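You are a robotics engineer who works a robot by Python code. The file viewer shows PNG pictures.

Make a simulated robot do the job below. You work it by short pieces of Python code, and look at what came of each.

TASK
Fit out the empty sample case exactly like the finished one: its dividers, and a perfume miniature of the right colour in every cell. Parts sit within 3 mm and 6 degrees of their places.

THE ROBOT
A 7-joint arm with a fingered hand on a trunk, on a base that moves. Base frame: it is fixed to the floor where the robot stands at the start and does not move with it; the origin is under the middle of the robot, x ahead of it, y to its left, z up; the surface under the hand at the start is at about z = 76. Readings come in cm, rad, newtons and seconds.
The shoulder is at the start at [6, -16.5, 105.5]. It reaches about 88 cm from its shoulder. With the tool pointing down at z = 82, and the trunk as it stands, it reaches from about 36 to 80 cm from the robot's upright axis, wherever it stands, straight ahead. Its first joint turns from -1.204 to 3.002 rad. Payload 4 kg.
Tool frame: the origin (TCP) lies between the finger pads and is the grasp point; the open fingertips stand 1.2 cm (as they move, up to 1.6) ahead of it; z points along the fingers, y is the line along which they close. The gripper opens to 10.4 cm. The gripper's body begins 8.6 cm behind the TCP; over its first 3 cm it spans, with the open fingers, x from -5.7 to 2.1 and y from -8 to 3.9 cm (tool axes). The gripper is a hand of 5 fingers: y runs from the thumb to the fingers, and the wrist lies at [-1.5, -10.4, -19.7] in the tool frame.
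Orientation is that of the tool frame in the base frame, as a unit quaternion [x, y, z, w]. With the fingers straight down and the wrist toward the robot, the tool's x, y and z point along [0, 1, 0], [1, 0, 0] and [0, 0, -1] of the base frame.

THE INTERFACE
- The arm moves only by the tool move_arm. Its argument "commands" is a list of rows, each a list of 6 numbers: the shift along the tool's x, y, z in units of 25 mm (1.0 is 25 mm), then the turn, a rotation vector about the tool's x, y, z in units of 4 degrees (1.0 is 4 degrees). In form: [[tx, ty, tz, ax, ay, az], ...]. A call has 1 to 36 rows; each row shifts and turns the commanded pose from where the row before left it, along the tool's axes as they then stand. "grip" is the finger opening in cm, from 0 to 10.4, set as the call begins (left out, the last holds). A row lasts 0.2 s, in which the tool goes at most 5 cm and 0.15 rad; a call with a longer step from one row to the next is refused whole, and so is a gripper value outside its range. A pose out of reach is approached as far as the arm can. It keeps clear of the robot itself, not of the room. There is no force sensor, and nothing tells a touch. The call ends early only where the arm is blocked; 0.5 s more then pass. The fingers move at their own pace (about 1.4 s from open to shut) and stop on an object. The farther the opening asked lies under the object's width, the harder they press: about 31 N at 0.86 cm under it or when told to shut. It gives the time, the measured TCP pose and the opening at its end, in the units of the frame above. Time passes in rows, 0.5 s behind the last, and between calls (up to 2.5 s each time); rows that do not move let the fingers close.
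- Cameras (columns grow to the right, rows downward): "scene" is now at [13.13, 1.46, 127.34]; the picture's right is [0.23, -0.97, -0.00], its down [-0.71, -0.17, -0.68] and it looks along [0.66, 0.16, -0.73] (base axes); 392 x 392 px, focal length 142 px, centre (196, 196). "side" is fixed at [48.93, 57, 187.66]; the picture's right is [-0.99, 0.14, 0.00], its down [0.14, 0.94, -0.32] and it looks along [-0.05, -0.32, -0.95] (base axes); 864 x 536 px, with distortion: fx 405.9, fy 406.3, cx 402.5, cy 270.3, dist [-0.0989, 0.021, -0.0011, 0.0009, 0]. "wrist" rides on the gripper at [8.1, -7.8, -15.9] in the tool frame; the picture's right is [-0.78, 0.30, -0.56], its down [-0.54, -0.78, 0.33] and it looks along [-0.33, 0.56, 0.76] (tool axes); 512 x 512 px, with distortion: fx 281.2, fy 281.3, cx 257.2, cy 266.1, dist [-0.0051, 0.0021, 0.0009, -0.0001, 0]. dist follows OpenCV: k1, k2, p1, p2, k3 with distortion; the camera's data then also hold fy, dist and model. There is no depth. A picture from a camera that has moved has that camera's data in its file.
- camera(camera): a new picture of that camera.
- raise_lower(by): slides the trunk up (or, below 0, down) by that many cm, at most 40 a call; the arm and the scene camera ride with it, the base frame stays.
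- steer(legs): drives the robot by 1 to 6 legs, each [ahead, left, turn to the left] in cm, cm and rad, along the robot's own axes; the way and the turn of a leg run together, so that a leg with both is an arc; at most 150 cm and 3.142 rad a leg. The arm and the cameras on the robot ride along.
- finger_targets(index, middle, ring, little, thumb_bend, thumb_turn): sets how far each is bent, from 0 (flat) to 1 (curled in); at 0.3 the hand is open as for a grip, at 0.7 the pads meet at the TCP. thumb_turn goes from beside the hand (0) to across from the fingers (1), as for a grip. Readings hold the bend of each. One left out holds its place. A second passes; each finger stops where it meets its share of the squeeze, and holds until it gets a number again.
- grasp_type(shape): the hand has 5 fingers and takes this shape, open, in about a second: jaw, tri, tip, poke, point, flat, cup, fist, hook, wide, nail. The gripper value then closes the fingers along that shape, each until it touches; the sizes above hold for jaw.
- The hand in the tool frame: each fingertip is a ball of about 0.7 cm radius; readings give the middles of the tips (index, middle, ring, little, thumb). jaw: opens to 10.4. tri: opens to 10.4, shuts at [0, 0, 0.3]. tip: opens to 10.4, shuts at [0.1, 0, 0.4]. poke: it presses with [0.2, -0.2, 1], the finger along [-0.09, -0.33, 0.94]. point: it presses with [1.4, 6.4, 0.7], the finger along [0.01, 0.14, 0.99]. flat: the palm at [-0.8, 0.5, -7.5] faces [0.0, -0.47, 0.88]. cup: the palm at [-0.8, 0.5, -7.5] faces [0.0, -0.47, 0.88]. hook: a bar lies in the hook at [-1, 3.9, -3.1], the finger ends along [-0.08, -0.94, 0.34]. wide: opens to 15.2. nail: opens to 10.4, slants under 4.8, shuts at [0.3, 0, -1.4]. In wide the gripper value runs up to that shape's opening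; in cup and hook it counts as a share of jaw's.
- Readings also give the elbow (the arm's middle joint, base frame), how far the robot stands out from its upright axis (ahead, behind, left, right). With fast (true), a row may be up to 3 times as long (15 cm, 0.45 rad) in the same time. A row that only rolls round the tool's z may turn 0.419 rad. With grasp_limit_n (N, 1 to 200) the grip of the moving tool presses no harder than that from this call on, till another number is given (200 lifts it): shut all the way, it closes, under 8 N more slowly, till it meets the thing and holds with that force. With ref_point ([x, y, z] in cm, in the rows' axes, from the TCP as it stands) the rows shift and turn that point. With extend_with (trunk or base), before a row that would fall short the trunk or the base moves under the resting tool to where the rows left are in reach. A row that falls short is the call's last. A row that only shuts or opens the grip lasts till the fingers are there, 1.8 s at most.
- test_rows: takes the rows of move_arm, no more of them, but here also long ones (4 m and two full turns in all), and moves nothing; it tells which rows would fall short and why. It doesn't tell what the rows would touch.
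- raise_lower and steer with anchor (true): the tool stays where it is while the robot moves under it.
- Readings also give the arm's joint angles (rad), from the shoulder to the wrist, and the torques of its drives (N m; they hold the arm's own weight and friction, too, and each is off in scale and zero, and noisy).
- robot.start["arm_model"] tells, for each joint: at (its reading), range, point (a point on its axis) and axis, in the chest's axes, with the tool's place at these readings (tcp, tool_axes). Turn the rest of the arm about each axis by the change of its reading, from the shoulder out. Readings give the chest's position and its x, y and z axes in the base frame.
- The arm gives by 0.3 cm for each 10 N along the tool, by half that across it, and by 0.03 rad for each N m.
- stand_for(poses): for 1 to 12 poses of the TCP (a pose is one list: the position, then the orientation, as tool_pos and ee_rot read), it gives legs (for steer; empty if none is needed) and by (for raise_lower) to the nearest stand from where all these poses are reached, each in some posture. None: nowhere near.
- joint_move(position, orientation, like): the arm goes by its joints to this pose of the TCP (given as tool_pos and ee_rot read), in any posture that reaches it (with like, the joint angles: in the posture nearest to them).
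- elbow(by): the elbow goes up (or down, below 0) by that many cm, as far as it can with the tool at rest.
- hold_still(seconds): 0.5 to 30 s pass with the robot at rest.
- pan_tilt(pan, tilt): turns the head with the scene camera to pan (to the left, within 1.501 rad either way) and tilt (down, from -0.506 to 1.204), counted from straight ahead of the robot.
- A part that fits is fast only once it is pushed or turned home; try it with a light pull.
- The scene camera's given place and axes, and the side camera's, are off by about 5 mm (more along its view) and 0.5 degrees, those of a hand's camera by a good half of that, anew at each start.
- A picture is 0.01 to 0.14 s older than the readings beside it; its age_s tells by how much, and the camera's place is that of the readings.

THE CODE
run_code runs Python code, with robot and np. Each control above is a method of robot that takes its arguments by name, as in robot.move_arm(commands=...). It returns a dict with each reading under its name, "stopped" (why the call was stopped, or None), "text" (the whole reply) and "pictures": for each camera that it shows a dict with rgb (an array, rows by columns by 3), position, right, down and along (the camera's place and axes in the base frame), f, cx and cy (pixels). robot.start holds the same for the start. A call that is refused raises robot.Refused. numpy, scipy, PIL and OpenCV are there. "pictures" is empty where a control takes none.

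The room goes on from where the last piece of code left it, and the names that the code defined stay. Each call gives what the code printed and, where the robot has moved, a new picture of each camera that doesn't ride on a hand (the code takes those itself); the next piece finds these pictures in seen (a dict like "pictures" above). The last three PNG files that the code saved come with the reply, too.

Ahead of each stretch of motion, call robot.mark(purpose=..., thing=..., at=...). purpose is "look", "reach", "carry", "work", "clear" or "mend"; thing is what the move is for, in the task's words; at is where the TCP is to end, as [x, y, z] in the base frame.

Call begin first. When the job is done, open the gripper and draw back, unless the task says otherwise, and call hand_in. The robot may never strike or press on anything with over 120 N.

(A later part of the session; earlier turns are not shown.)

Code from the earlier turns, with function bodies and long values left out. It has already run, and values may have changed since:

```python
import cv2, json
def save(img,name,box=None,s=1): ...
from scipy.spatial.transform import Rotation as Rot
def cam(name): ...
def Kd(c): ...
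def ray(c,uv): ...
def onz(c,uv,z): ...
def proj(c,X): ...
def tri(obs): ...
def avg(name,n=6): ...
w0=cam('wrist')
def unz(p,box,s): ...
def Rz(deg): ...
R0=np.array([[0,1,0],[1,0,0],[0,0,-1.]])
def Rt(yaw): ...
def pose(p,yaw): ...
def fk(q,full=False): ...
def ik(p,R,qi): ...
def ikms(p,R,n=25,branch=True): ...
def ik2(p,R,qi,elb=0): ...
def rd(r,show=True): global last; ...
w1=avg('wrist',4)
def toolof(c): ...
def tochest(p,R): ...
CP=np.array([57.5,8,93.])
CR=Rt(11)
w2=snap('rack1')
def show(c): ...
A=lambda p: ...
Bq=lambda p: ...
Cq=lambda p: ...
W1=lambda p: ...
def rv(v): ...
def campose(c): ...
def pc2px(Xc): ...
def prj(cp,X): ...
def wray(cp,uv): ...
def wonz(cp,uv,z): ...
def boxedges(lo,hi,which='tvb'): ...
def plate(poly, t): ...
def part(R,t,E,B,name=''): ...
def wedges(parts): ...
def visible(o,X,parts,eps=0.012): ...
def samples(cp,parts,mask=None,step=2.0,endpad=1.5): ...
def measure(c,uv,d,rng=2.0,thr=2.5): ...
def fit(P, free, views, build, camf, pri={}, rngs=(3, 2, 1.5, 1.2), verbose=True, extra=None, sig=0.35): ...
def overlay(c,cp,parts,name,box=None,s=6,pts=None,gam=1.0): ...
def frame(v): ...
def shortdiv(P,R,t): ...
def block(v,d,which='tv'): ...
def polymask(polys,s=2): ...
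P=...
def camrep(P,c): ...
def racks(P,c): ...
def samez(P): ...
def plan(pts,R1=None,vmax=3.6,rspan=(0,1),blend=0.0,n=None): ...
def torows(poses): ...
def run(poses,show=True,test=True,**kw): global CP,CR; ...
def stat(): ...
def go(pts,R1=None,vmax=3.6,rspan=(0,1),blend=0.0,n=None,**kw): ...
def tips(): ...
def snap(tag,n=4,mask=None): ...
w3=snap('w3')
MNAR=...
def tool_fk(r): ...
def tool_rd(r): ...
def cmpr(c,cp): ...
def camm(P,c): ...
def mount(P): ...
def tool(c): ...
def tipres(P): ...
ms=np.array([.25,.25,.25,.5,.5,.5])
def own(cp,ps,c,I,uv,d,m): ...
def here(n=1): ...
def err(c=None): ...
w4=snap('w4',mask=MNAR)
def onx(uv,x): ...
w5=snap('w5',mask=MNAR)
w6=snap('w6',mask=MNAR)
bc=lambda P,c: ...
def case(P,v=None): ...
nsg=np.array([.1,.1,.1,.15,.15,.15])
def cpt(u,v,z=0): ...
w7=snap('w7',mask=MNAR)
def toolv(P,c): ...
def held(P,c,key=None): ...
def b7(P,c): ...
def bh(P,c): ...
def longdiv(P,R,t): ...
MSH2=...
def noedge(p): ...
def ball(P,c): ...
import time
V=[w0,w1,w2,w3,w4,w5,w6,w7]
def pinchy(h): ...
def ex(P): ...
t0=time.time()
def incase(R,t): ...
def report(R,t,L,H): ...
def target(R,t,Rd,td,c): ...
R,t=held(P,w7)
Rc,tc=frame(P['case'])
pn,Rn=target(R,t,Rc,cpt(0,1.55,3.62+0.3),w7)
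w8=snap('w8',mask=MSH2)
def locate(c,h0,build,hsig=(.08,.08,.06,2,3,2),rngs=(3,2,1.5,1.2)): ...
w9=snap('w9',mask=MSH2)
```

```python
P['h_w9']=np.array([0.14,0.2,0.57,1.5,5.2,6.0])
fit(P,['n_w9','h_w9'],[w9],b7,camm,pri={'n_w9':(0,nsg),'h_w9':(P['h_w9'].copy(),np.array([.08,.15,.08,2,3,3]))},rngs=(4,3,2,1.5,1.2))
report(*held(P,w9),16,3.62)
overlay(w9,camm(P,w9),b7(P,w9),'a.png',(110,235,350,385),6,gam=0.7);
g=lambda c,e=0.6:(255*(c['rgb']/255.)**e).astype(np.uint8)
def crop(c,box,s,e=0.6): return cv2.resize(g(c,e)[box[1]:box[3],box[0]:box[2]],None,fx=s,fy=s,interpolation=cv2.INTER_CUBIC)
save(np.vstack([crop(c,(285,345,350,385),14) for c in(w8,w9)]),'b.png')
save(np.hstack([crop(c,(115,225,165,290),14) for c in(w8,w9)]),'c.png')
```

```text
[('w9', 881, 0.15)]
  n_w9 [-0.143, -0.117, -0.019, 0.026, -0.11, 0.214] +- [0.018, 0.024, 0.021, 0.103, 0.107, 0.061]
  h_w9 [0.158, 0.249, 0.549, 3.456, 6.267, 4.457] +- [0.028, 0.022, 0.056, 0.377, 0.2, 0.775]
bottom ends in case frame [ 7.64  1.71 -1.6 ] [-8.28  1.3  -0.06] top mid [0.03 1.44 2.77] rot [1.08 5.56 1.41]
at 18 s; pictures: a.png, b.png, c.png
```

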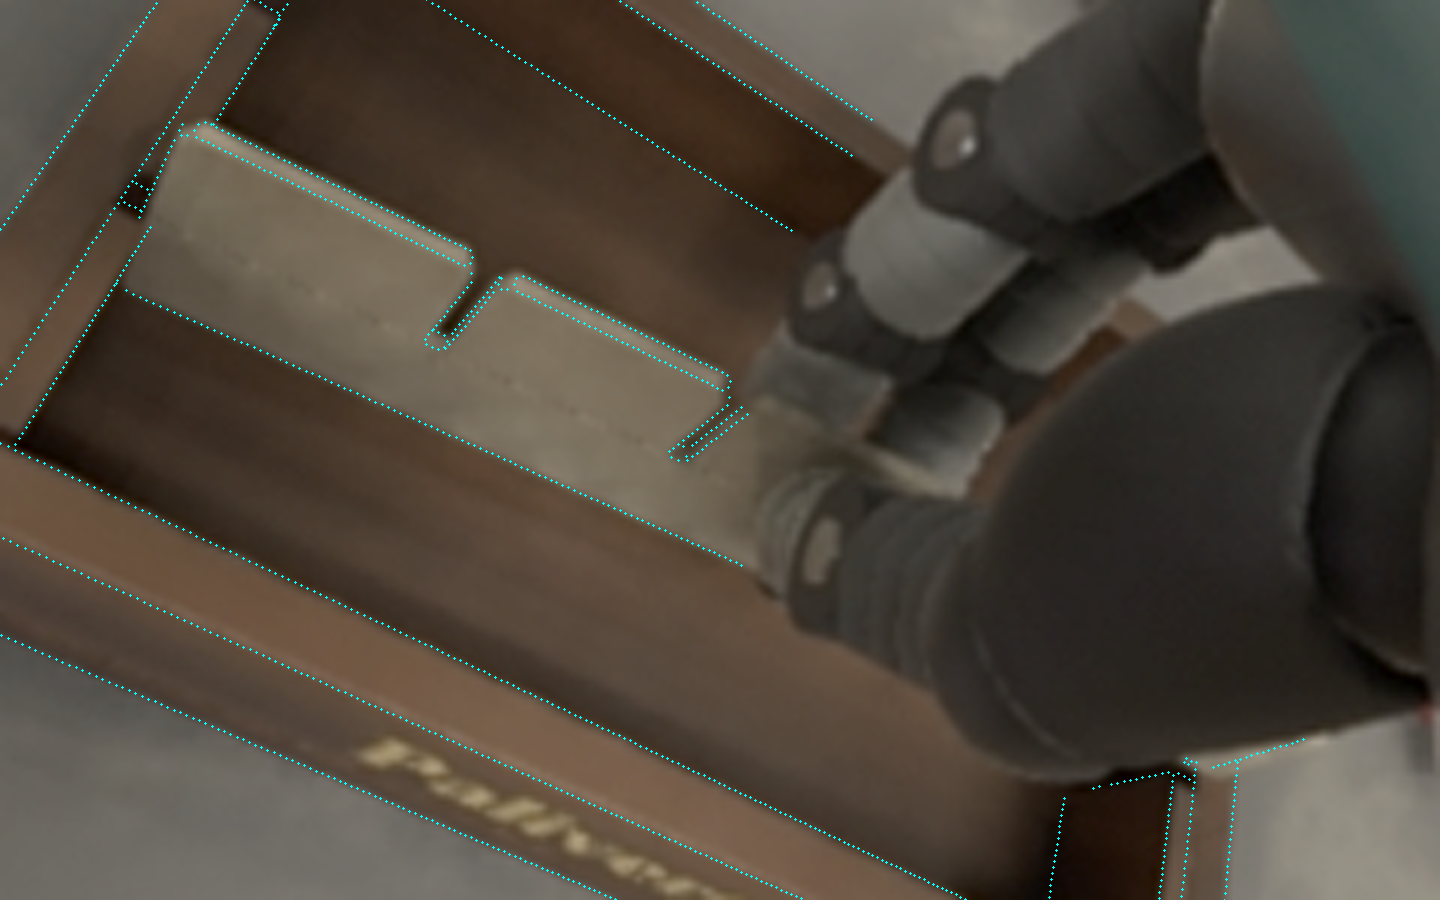

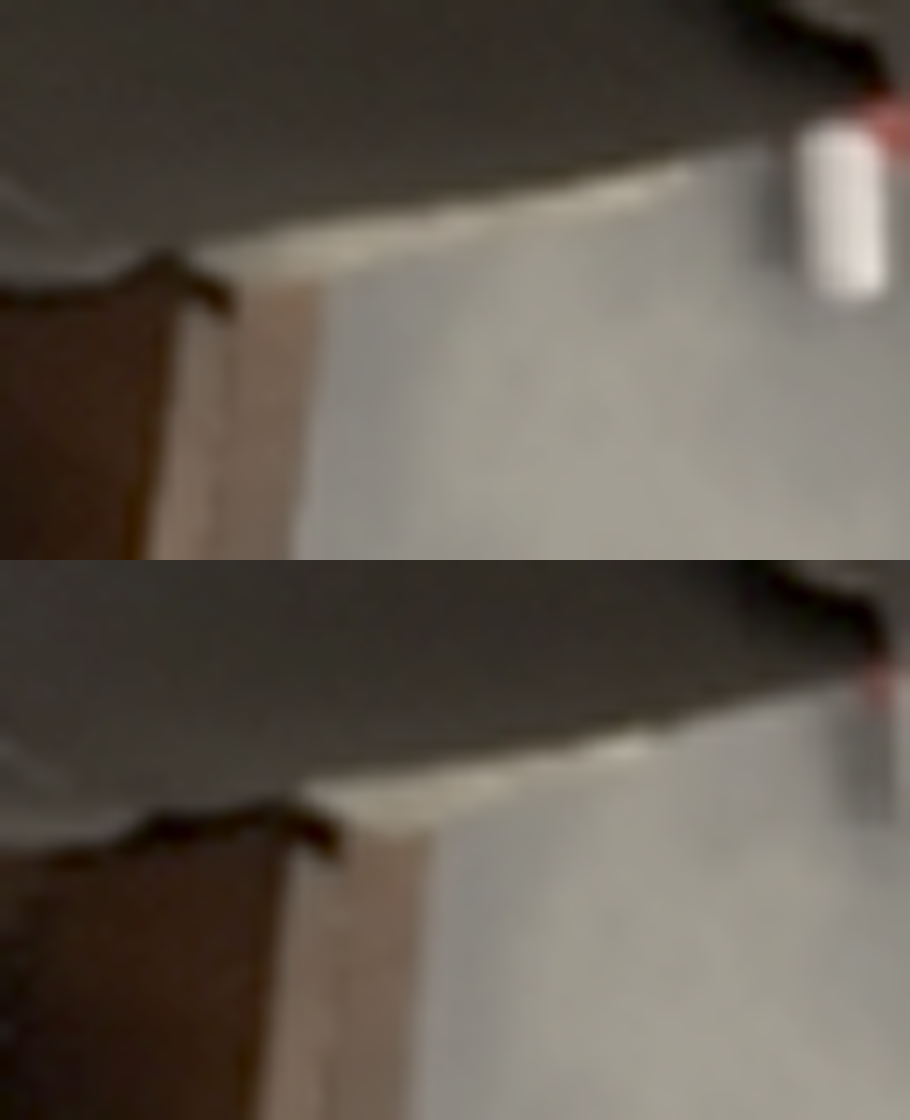

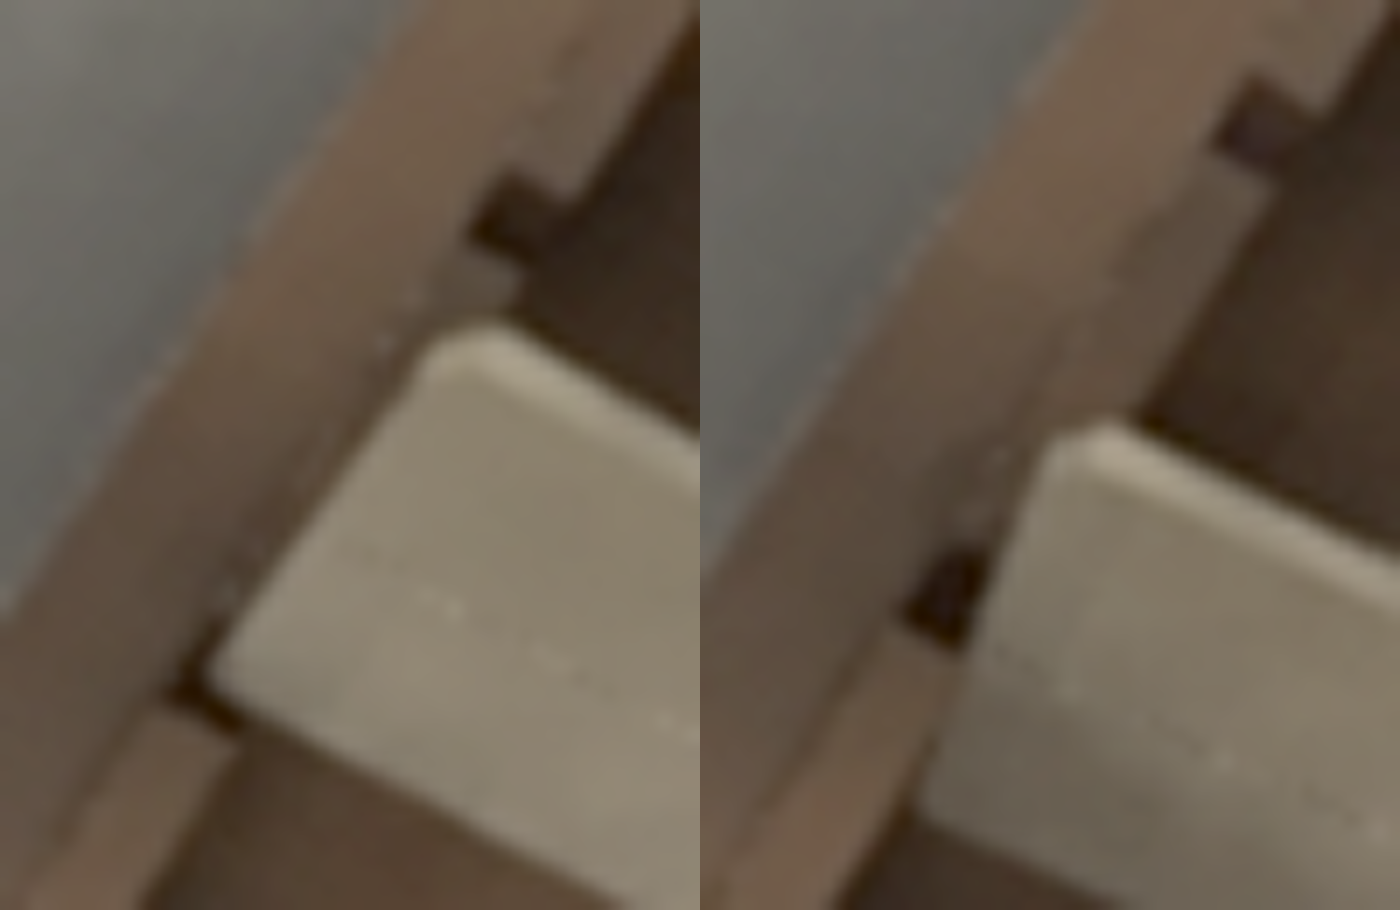

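```python
for c in(w7,w8,w9):
    p,Rl=toolv(P,c);print(c['tag'],Rc.T@(p-c['cmd'][0]),np.degrees(Rot.from_matrix(Rl@c['cmd'][1].T).as_rotvec()))
robot.mark(purpose='mend',thing='long divider',at=list(cpt(0,1.55,0.8)))
def pitched(v,deg,uL,zR,H=3.62):
    Rd=Rc@rv(np.radians([0,deg,0]))
    lb=Rd@np.array([8,0,-H]);rb=Rd@np.array([-8,0,-H])
    a=Rc.T@lb;b=Rc.T@rb
    return Rd,cpt(uL-a[0],v,zR-b[2])
Rd,td=pitched(1.55,2.2,8.0,0.15)
pn,Rn=target(*held(P,w9),Rd,td,w9);print(Rc.T@(pn-CP))
mid=CP+Rc@np.array([0.1,0.05,0.5])
go([mid,pn],Rn,vmax=0.5,n=3,blend=0.2)
w10=snap('w10',mask=MSH2)
locate(w10,P['h_w9'],b7);report(*held(P,w10),16,3.62)
overlay(w10,camm(P,w10),b7(P,w10),'a.png',(110,235,350,385),6,gam=0.7);
save(np.hstack([crop(w10,(115,225,165,290),14),crop(w10,(285,330,335,395),14)]),'b.png')
```

```text
w7 [-0.06  0.13  0.1 ] [-0.03 -0.32  0.08]
w8 [-0.08  0.12  0.01] [-0.11 -0.16  0.09]
w9 [-0.15  0.04  0.06] [-0.2  -0.17  0.1 ]
[0.15 0.1  0.67]
t 18.7 cmd [ 51.71 -19.04  82.02] dev [-0.08  0.04 -0.08] drot [-0.11 -0.13  0.05] open 0.0 stop None q [0.983, 1.894, -1.29, 2.271, 0.913, -0.654, 0.984] chest z 105.42
[('w10', 866, 0.13)]
  n_w10 [-0.024, -0.08, -0.032, 0.037, 0.008, -0.122] +- [0.019, 0.026, 0.022, 0.106, 0.108, 0.062]
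  h_w10 [0.172, 0.221, 0.563, 3.53, 6.667, 2.919] +- [0.019, 0.012, 0.04, 0.187, 0.189, 0.381]
bottom ends in case frame [ 8.06  1.57 -0.29] [-7.93  1.52 -0.11] top mid [0.11 1.54 3.42] rot [0.14 0.63 0.19]
at 19 s; pictures: scene, side, a.png, b.png
```

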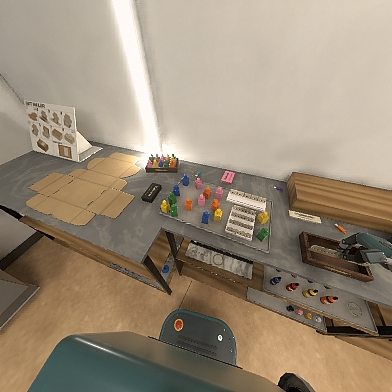

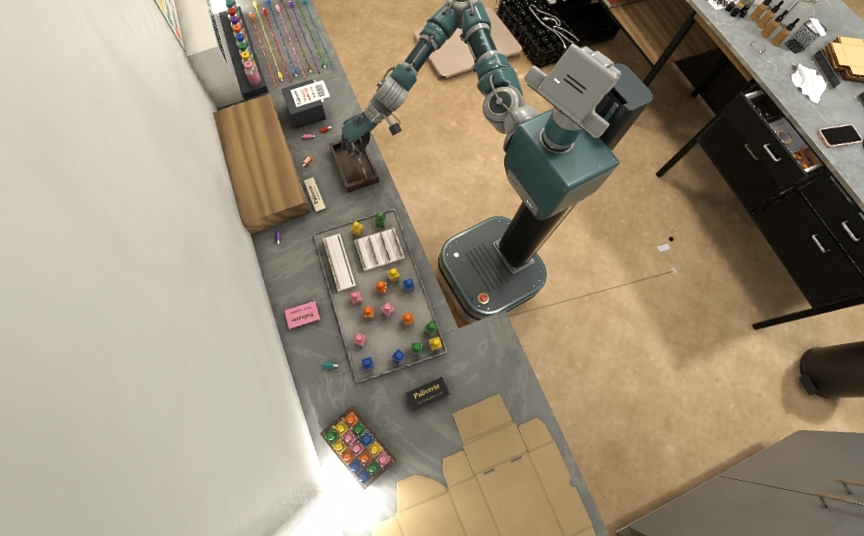

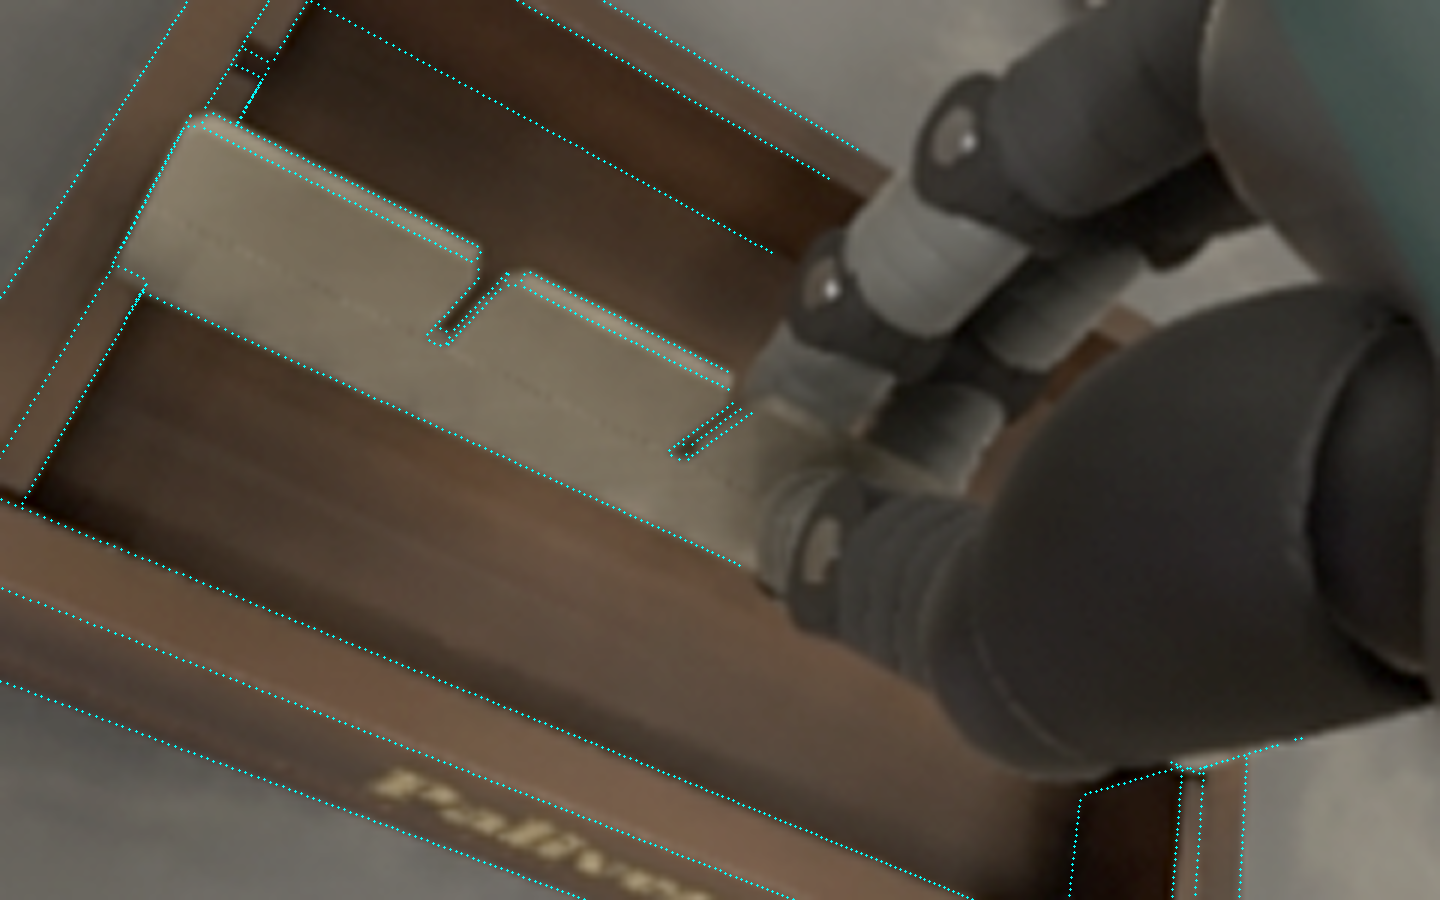

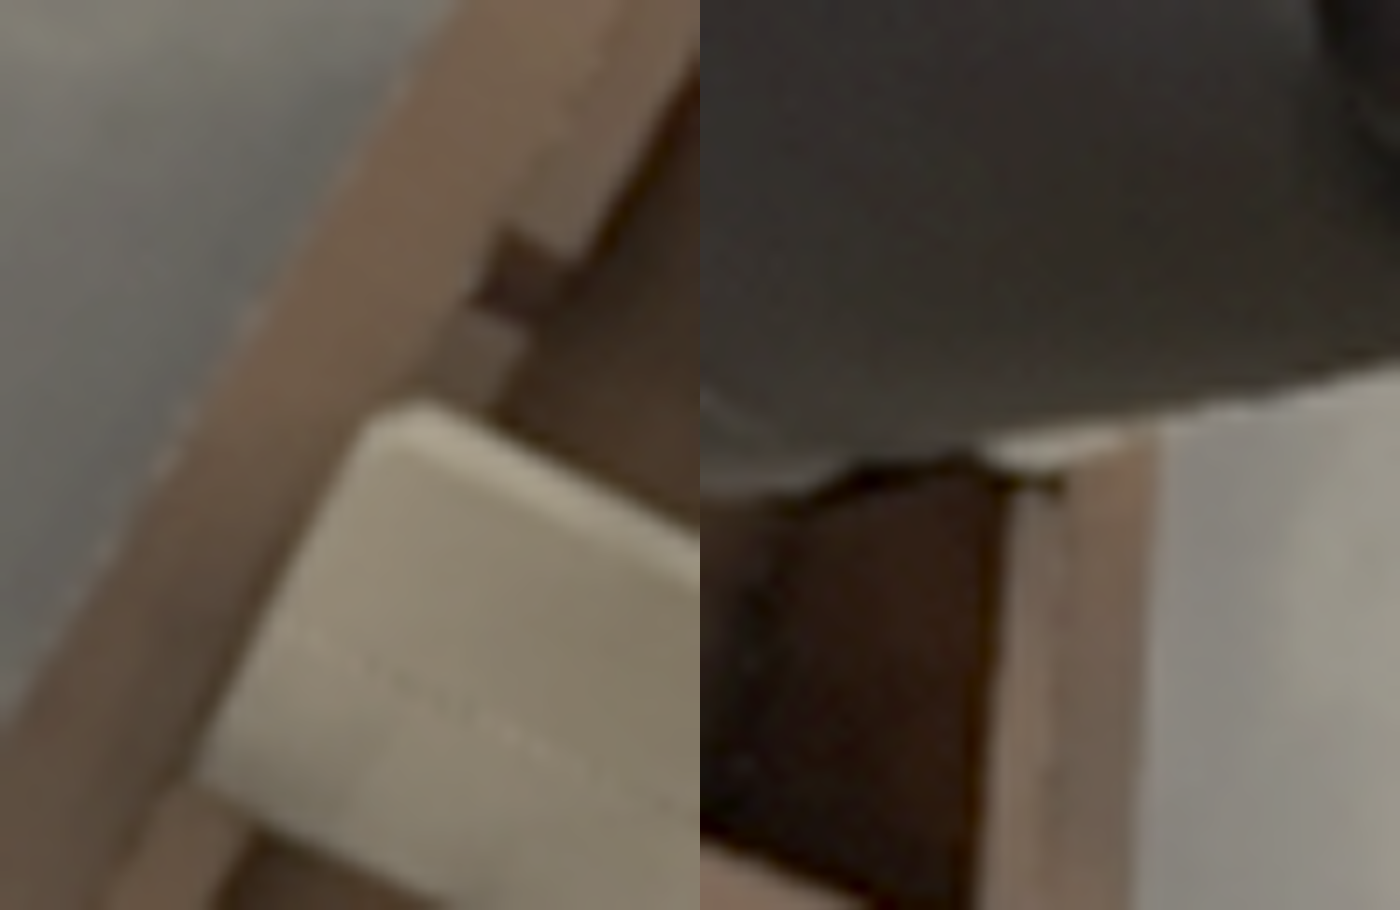

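```python
robot.mark(purpose='carry',thing='long divider',at=list(cpt(0,1.55,0.8)))
go([CP+[0,0,-1.1]],vmax=0.5)
w11=snap('w11',mask=MSH2)
locate(w11,P['h_w10'],b7);report(*held(P,w11),16,3.62)
overlay(w11,camm(P,w11),b7(P,w11),'a.png',(110,235,350,385),6,gam=0.7);
```

```text
t 19.7 cmd [ 51.71 -19.04  80.92] dev [ 0.01 -0.21  0.05] drot [ 0.05 -0.11 -0.02] open 0.0 stop None q [0.979, 1.88, -1.319, 2.265, 0.864, -0.641, 1.018] chest z 105.43
[('w11', 892, 0.15)]
  n_w11 [-0.069, -0.045, -0.022, -0.018, -0.155, 0.135] +- [0.018, 0.025, 0.021, 0.105, 0.106, 0.062]
  h_w11 [0.203, 0.206, 0.556, 3.328, 7.98, 2.331] +- [0.02, 0.012, 0.04, 0.186, 0.196, 0.397]
bottom ends in case frame [ 8.09  1.61 -1.15] [-7.91  1.6  -1.17] top mid [0.09 1.52 2.46] rot [ 1.44 -0.09  0.05]
at 20 s; pictures: scene, side, a.png
```

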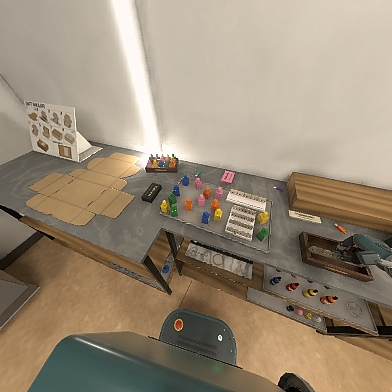

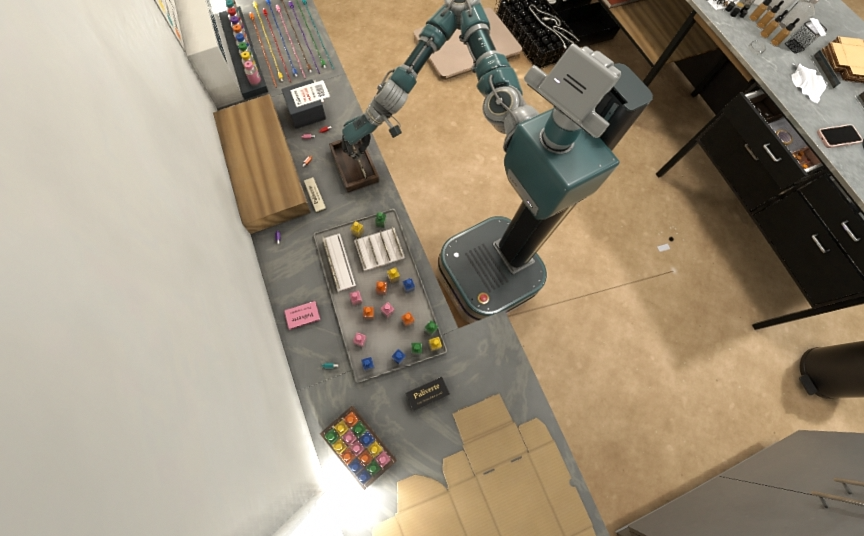

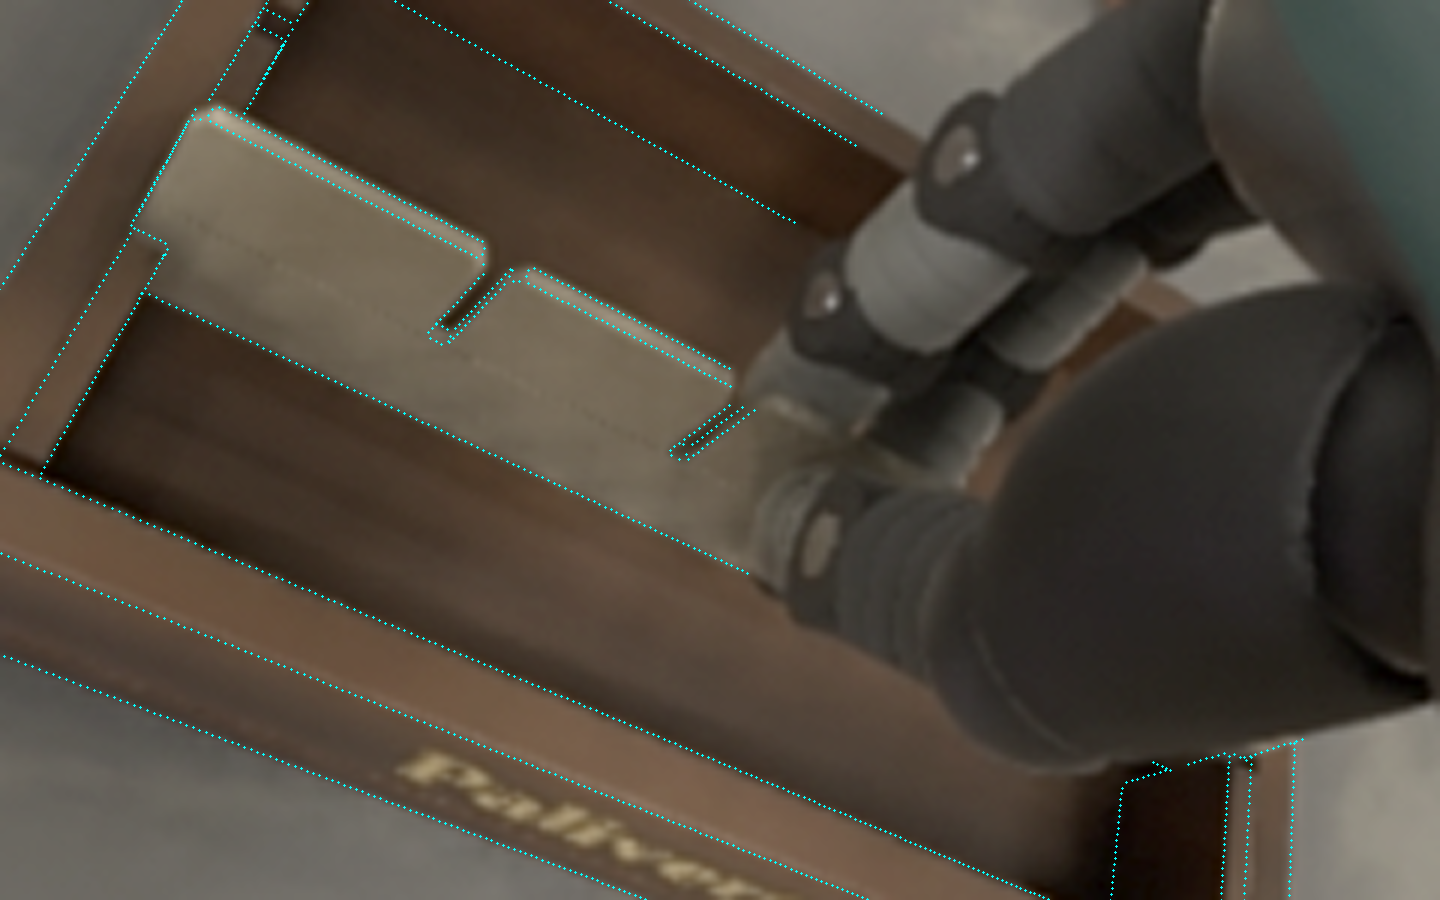

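```python
go([CP+Rc@np.array([-0.06,0.04,-1.3])],vmax=0.5)
w12=snap('w12',mask=MSH2)
locate(w12,P['h_w11'],b7);report(*held(P,w12),16,3.62)
for c in(w10,w11,w12):
    p,Rl=toolv(P,c);print(c['tag'],Rc.T@(p-c['cmd'][0]),c['rd']['joint torques'])
overlay(w12,camm(P,w12),b7(P,w12),'a.png',(110,235,350,385),6,gam=0.7);
```

```text
t 20.9 cmd [ 51.68 -19.11  79.62] dev [-0.    0.15  0.29] drot [ 0.13 -0.19  0.14] open 0.0 stop None q [0.976, 1.868, -1.354, 2.257, 0.805, -0.62, 1.058] chest z 105.46
[('w12', 897, 0.15)]
  n_w12 [-0.078, -0.196, -0.095, -0.045, -0.194, 0.379] +- [0.016, 0.023, 0.02, 0.099, 0.103, 0.061]
  h_w12 [0.22, 0.201, 0.571, 3.215, 7.71, 1.899] +- [0.025, 0.016, 0.046, 0.539, 0.247, 0.979]
bottom ends in case frame [ 8.11  1.63 -2.21] [-7.89  1.56 -2.36] top mid [0.08 1.54 1.33] rot [ 0.94 -0.54  0.26]
w10 [-0.16  0.03  0.01] [3.17, 7.52, 5.93, -0.18, -0.44, 0.69, 0.07]
w11 [-0.16  0.04  0.15] [2.71, 6.36, 5.89, -0.32, -0.36, 0.82, 0.01]
w12 [-0.1   0.03  0.31] [1.61, 6.26, 4.89, -0.38, -0.13, 0.45, -0.09]
at 21 s; pictures: scene, side, a.png
```

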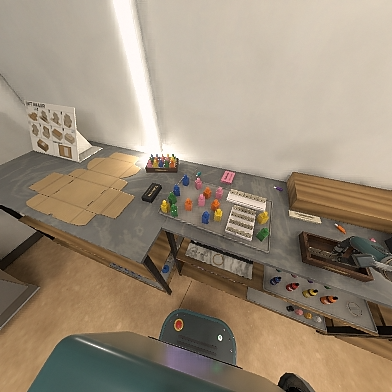

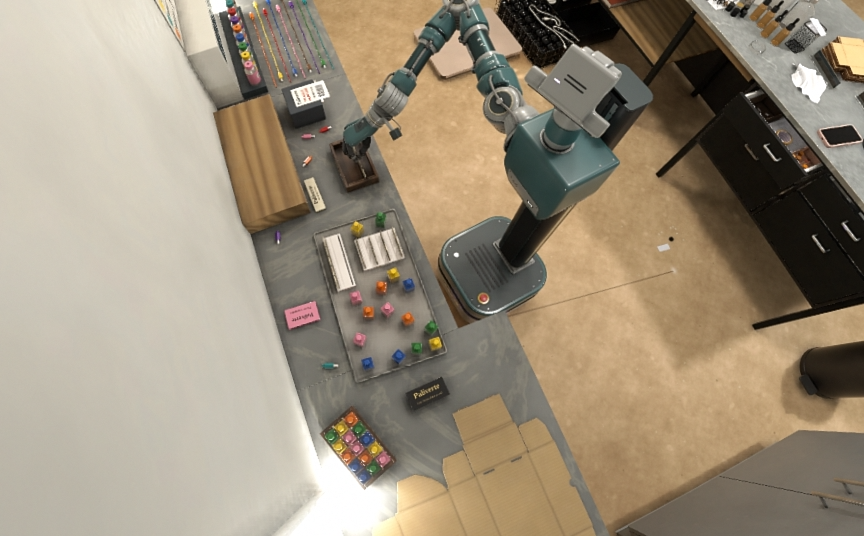

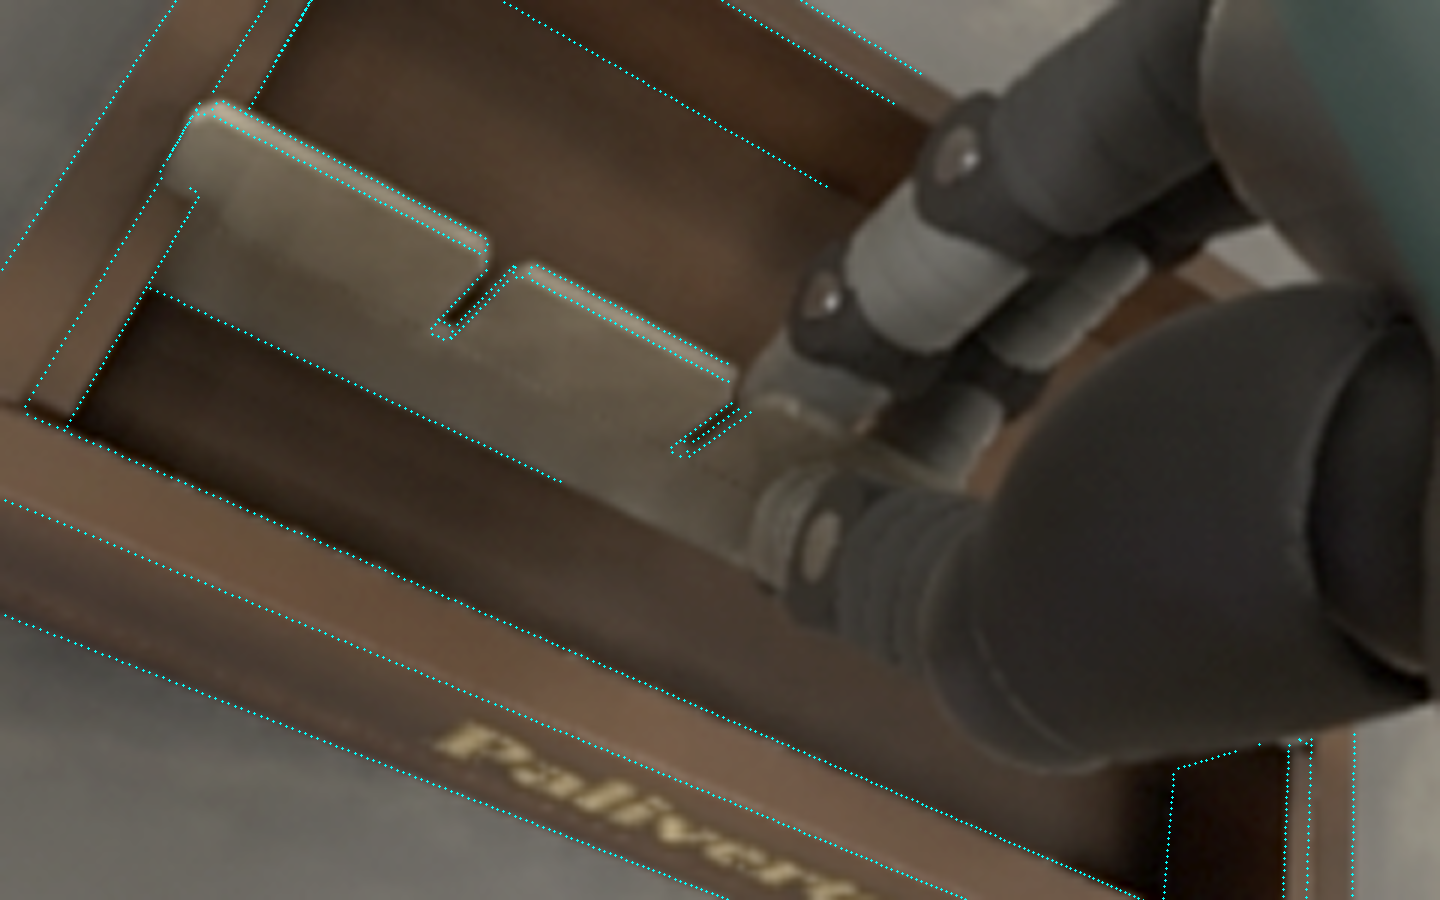

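```python
robot.mark(purpose='clear',thing='long divider',at=list(CP+[0,0,3]))
p1=CP+[0,0,0.25]
run([(p1,CR),(p1,CR)],grip=1.5,test=False,show=False)
Rb,tb=frame(np.r_[63.18,14.49,80.0,10.22])
G=tb+np.array([0,0,-0.45])+Rt(10.22)@np.array([-0.05,-0.04,0])
robot.mark(purpose='reach',thing='long divider',at=list(G))
go([CP+[0,0,5.3],G+[0,0,5.3],G],Rt(10.22),vmax=4.0,blend=3.0,rspan=(0.08,0.8))
w13=snap('w13',mask=MNAR);P['n_w13']=np.zeros(6)
def b13(P,c): return [block(P['RL'],P['RLd']),block(P['RS'],P['RSd'])]+[shortdiv(P,*frame(P[k])) for k in('S1','S2','S3','S4')]+[longdiv(P,*frame(P['Lb2']))]
fit(P,['n_w13'],[w13],b13,camm,pri={'n_w13':(0,nsg)},rngs=(4,3,2,1.5))
def intool(c,R,t):
    p,Rl=toolv(P,c);A=R0@Rl.T
    return A@(t-p),np.degrees(Rot.from_matrix(A@R@Rz(-90)).as_rotvec())
print(toolv(P,w13)[0]-CP,intool(w13,*frame(P['Lb2'])))
overlay(w13,camm(P,w13),b13(P,w13),'a.png',(70,215,350,460),5,gam=0.8);
```

```text
t 25.4 cmd [63.15 14.43 79.55] dev [-0.04  0.11 -0.11] drot [ 0.   -0.   -0.08] open 1.47 stop None q [1.159, 0.665, -1.194, 1.716, 0.679, -1.442, 1.129] chest z 105.47
[('w13', 662, 0.11)]
  n_w13 [-0.141, -0.044, -0.059, -0.045, -0.158, 0.091] +- [0.019, 0.018, 0.015, 0.098, 0.11, 0.043]
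[-0.15  0.03 -0.16] (array([0.29, 0.  , 0.62]), array([ 0.1 , -0.71, -0.14]))
at 25 s; pictures: scene, side, a.png
```

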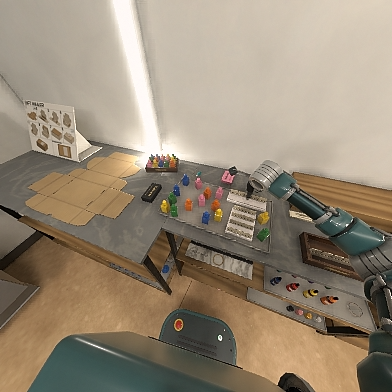

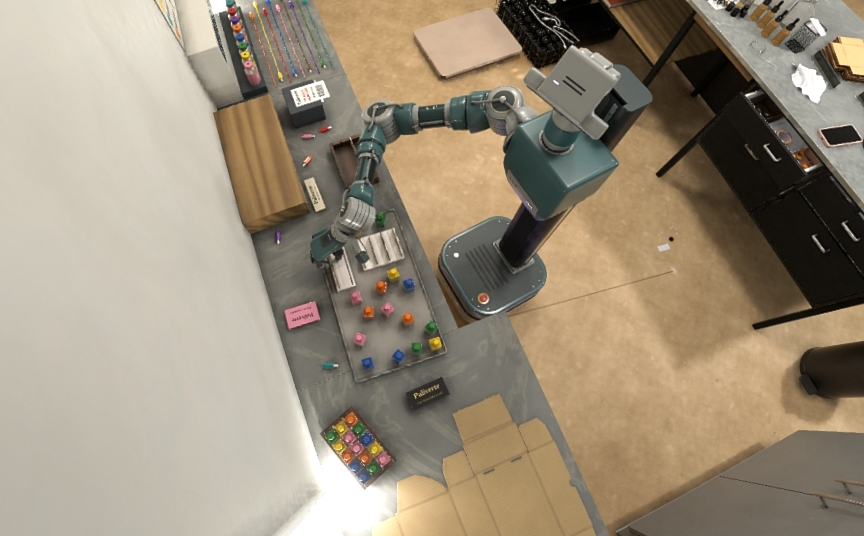

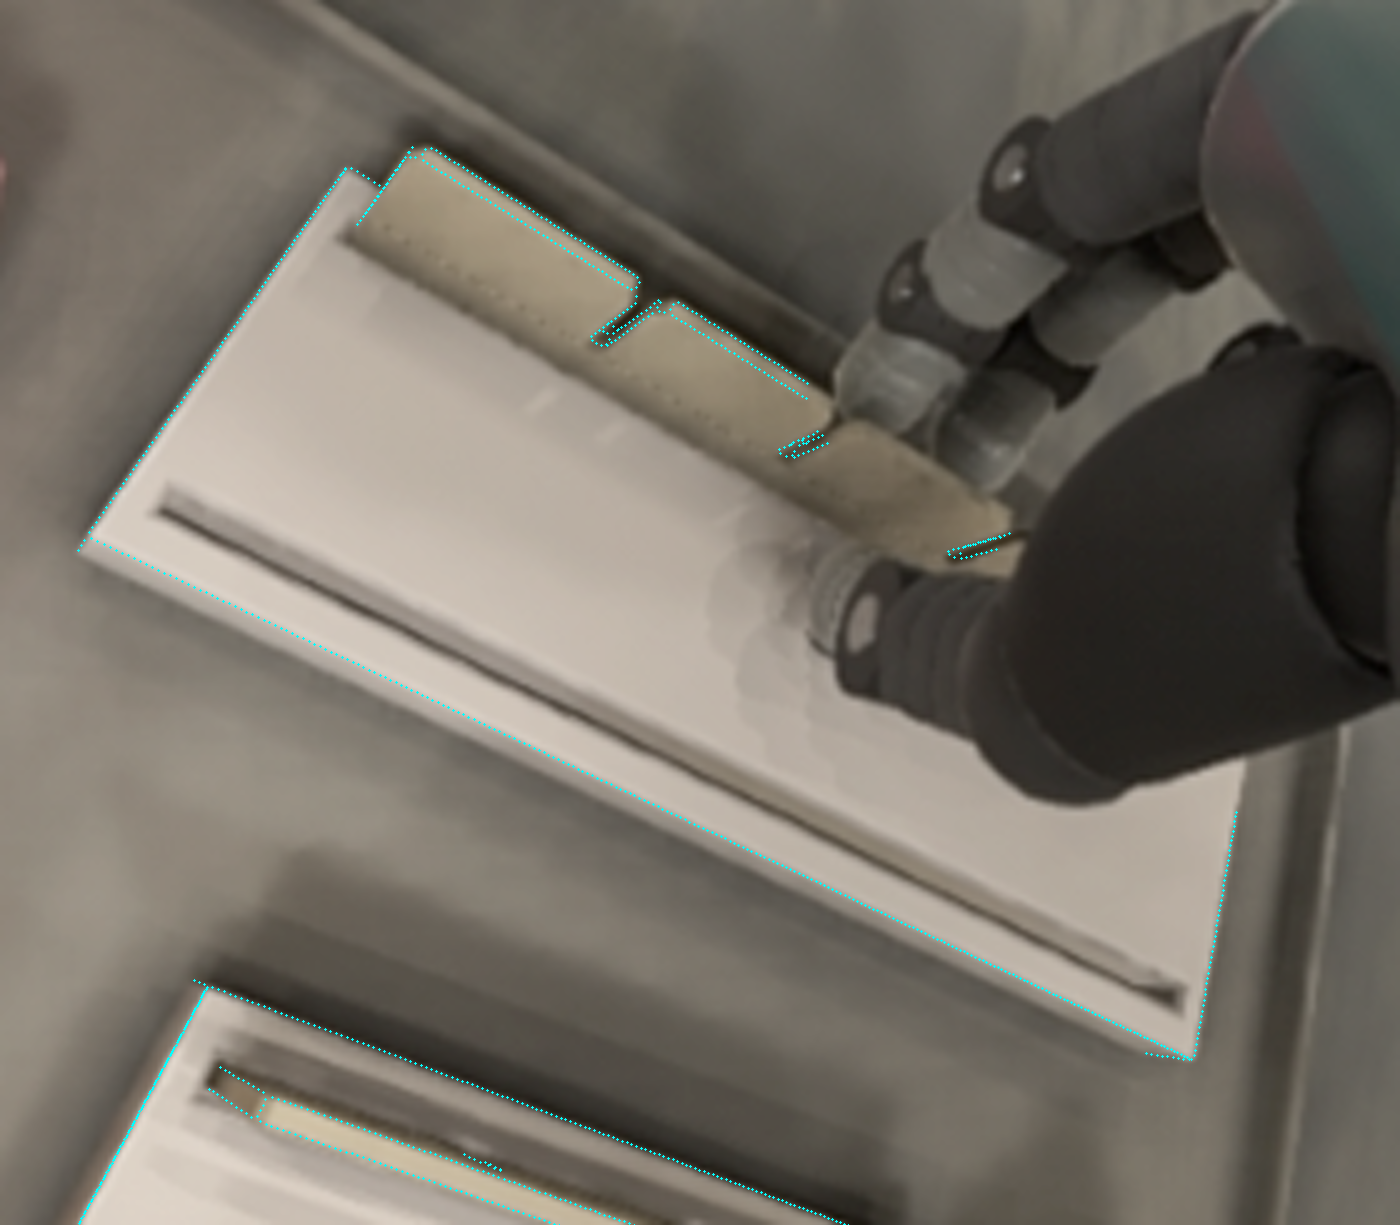

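```python
run([(CP+CR@np.array([0,0.09,-0.12]),CR)],grip=0,grasp_limit_n=7,test=False,show=False)
r=run([(CP,CR)]*2,test=False);tips()
w14=snap('w14',mask=MSH2)
def toolfor(h,Rd,td):
    R,t=frame(h);Rh=R0.T@R;th=R0.T@t
    Rl=Rd@Rh.T
    return td-Rl@th,Rl
hg=np.array([0.15,0.03,0.5,1.0,4.5,0.5])
pn,Rn=toolfor(hg,Rc,cpt(0.05,-1.55,3.62+1.0))
robot.mark(purpose='carry',thing='long divider',at=list(cpt(0,-1.55,0.8)))
go([CP+[0,0,7.2],(57.6,-8,86.7),pn],Rn,vmax=3.6,blend=[3.5,4],rspan=(0.15,0.9))
w15=snap('w15',mask=MSH2)
P['L1']=np.array([0.04,1.55,1.32,0,0,0])
def incs(P,k):
    Rc,tc=frame(P['case']);v=P[k]
    return Rc@Rz(v[3])@rv(np.radians([v[4],v[5],0])),tc+Rc@v[:3]
def b15(P,c): return [case(P),longdiv(P,*incs(P,'L1')),longdiv(P,*held(P,c))]
P['n_w15']=np.zeros(6);P['h_w15']=hg.copy()
fit(P,['n_w15'],[w15],lambda P,c:b15(P,c)[:2]+[noedge(b15(P,c)[2])],camm,pri={'n_w15':(0,nsg)},rngs=(4,3,2))
overlay(w15,camm(P,w15),b15(P,w15),'a.png',(55,215,350,470),5,gam=0.7);
```

```text
t 27.0 cmd [63.24 14.45 79.67] dev [-0.16  0.14 -0.21] drot [ 0.   -0.   -0.08] open 0.03 stop None q [1.161, 0.663, -1.192, 1.714, 0.681, -1.443, 1.127] chest z 105.47
tips [0.86, 0.55, 0.38] [-0.77, 0.57, 0.48] [0.04, -0.7, 0.3] bend [0.7, 0.7, 0.99, 1.0, 0.7, 1.0]
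t 30.7 cmd [ 54.7  -18.38  83.3 ] dev [-0.06 -0.03  0.01] drot [-0.26  0.16 -0.11] open 0.03 stop None q [0.942, 1.792, -1.138, 2.182, 1.056, -0.771, 0.822] chest z 105.5
[('w15', 943, 0.25)]
  n_w15 [-0.083, -0.165, 0.056, 0.093, -0.068, 0.495] +- [0.021, 0.025, 0.019, 0.108, 0.102, 0.055]
at 31 s; pictures: scene, side, a.png
```

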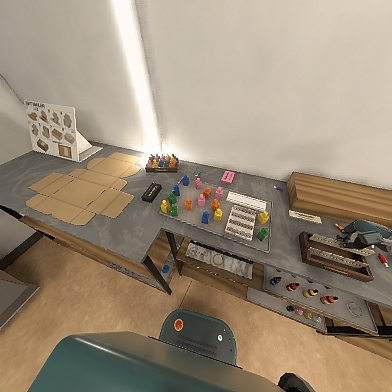

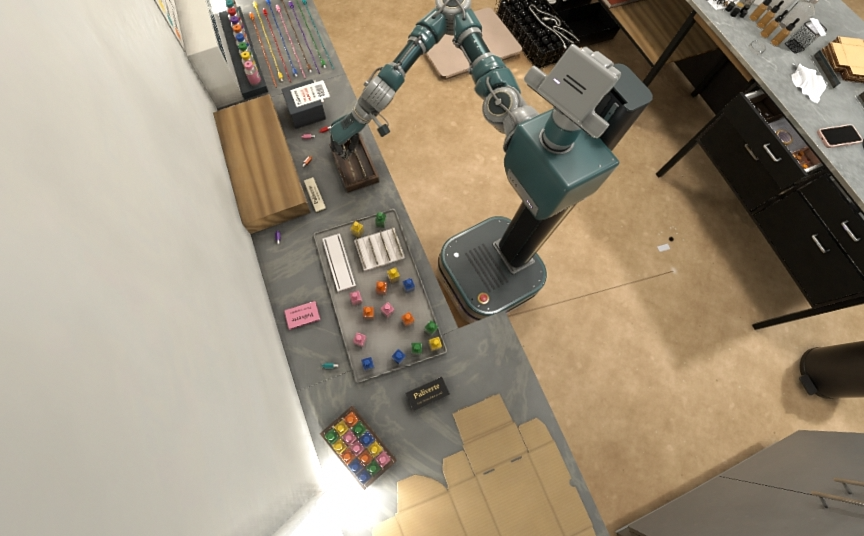

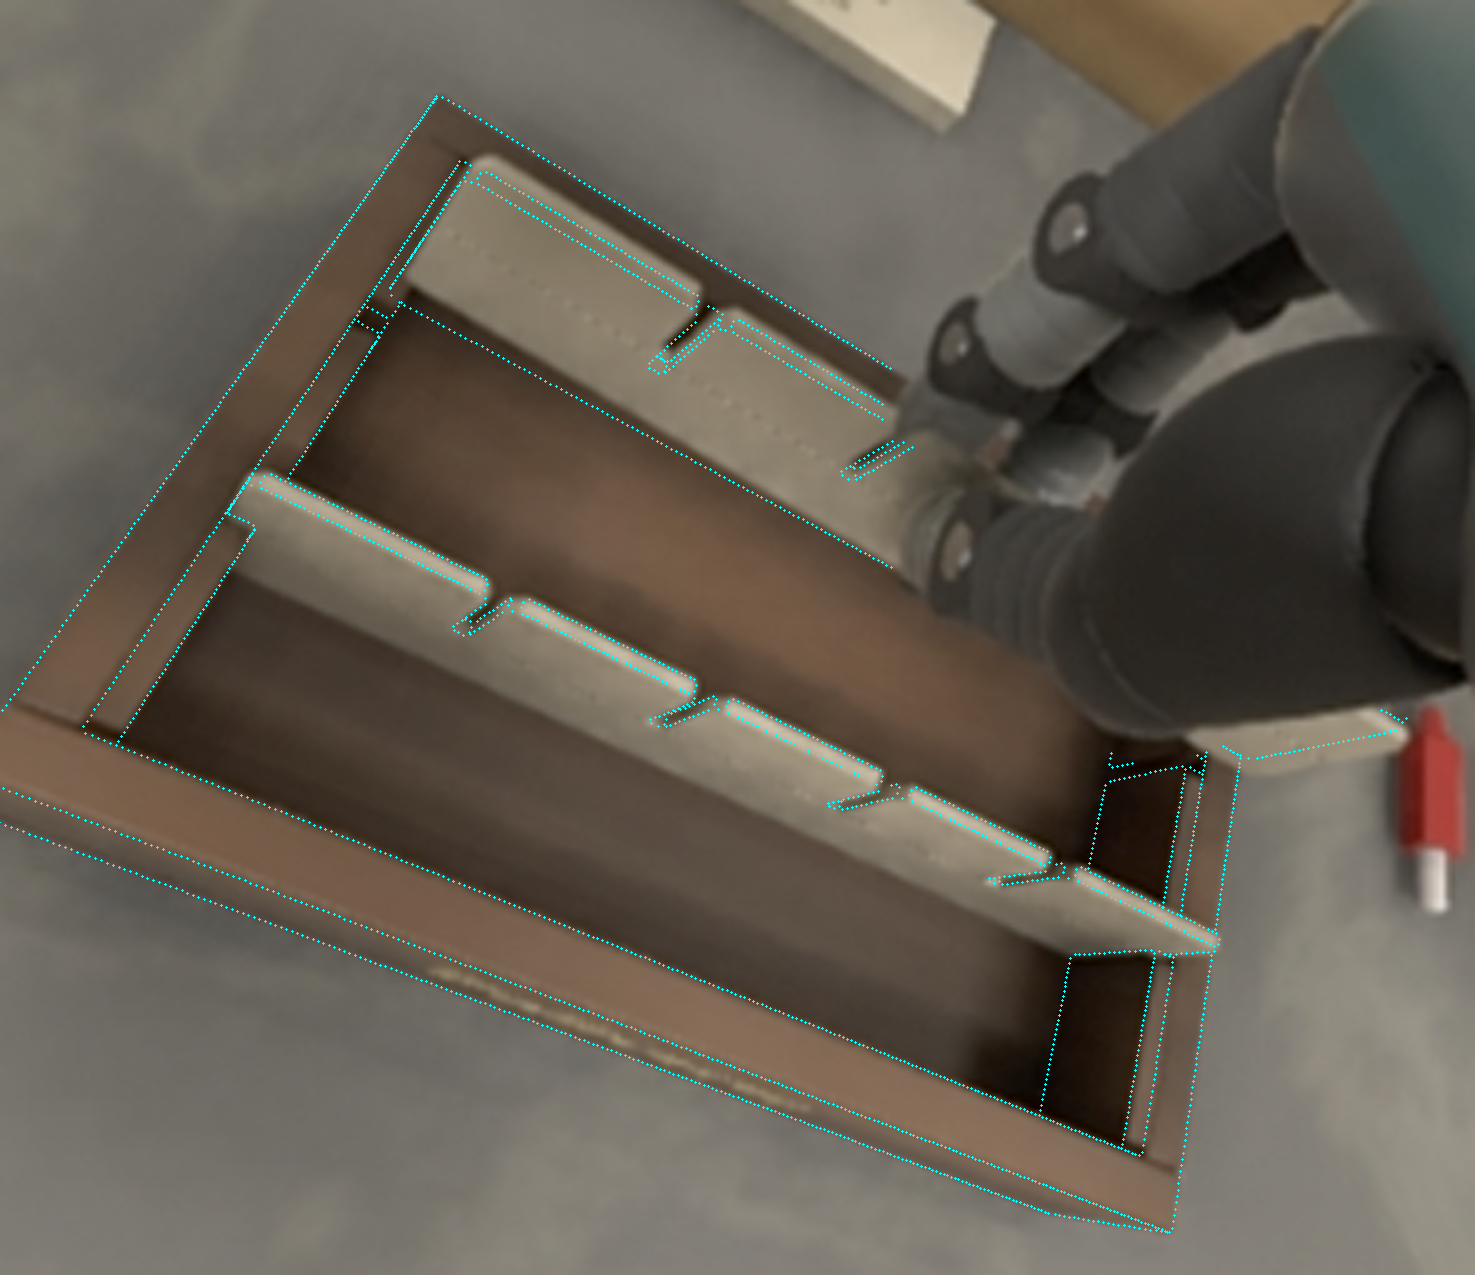

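```python
hs=np.array([.08,.12,.08,2,3,2])
P['h_w15']=np.array([0.17,0.03,0.5,-0.7,4.0,0.5])
fit(P,['n_w15','h_w15',('L1',[0,1,2,3,4,5])],[w15],b15,camm,pri={'n_w15':(0,nsg*1.5),'h_w15':(P['h_w15'].copy(),hs),'L1':([0,1.55,1.3,0,0,0],np.array([.2,.05,.2,.3,2,1]))},rngs=(3,2,1.5,1.2))
report(*held(P,w15),16,3.62);print(pinchy(P['h_w15']))
overlay(w15,camm(P,w15),b15(P,w15),'a.png',(90,230,350,420),5,gam=0.7);
```

```text
[('w15', 1148, 0.2)]
  n_w15 [-0.133, -0.201, 0.051, 0.236, -0.272, 0.548] +- [0.029, 0.031, 0.025, 0.136, 0.142, 0.059]
  h_w15 [0.146, 0.056, 0.488, -1.522, 3.728, 1.579] +- [0.02, 0.013, 0.039, 0.151, 0.189, 0.308]
  L1 [0.054, 1.581, 1.343, -0.052, -0.156, -0.07] +- [0.018, 0.018, 0.056, 0.146, 0.234, 0.463]
bottom ends in case frame [ 7.85 -1.95  0.97] [-8.13 -1.33  1.24] top mid [-0.08 -1.59  4.72] rot [-0.87  1.01 -2.23]
0.08745086614736577
at 31 s; pictures: a.png
```

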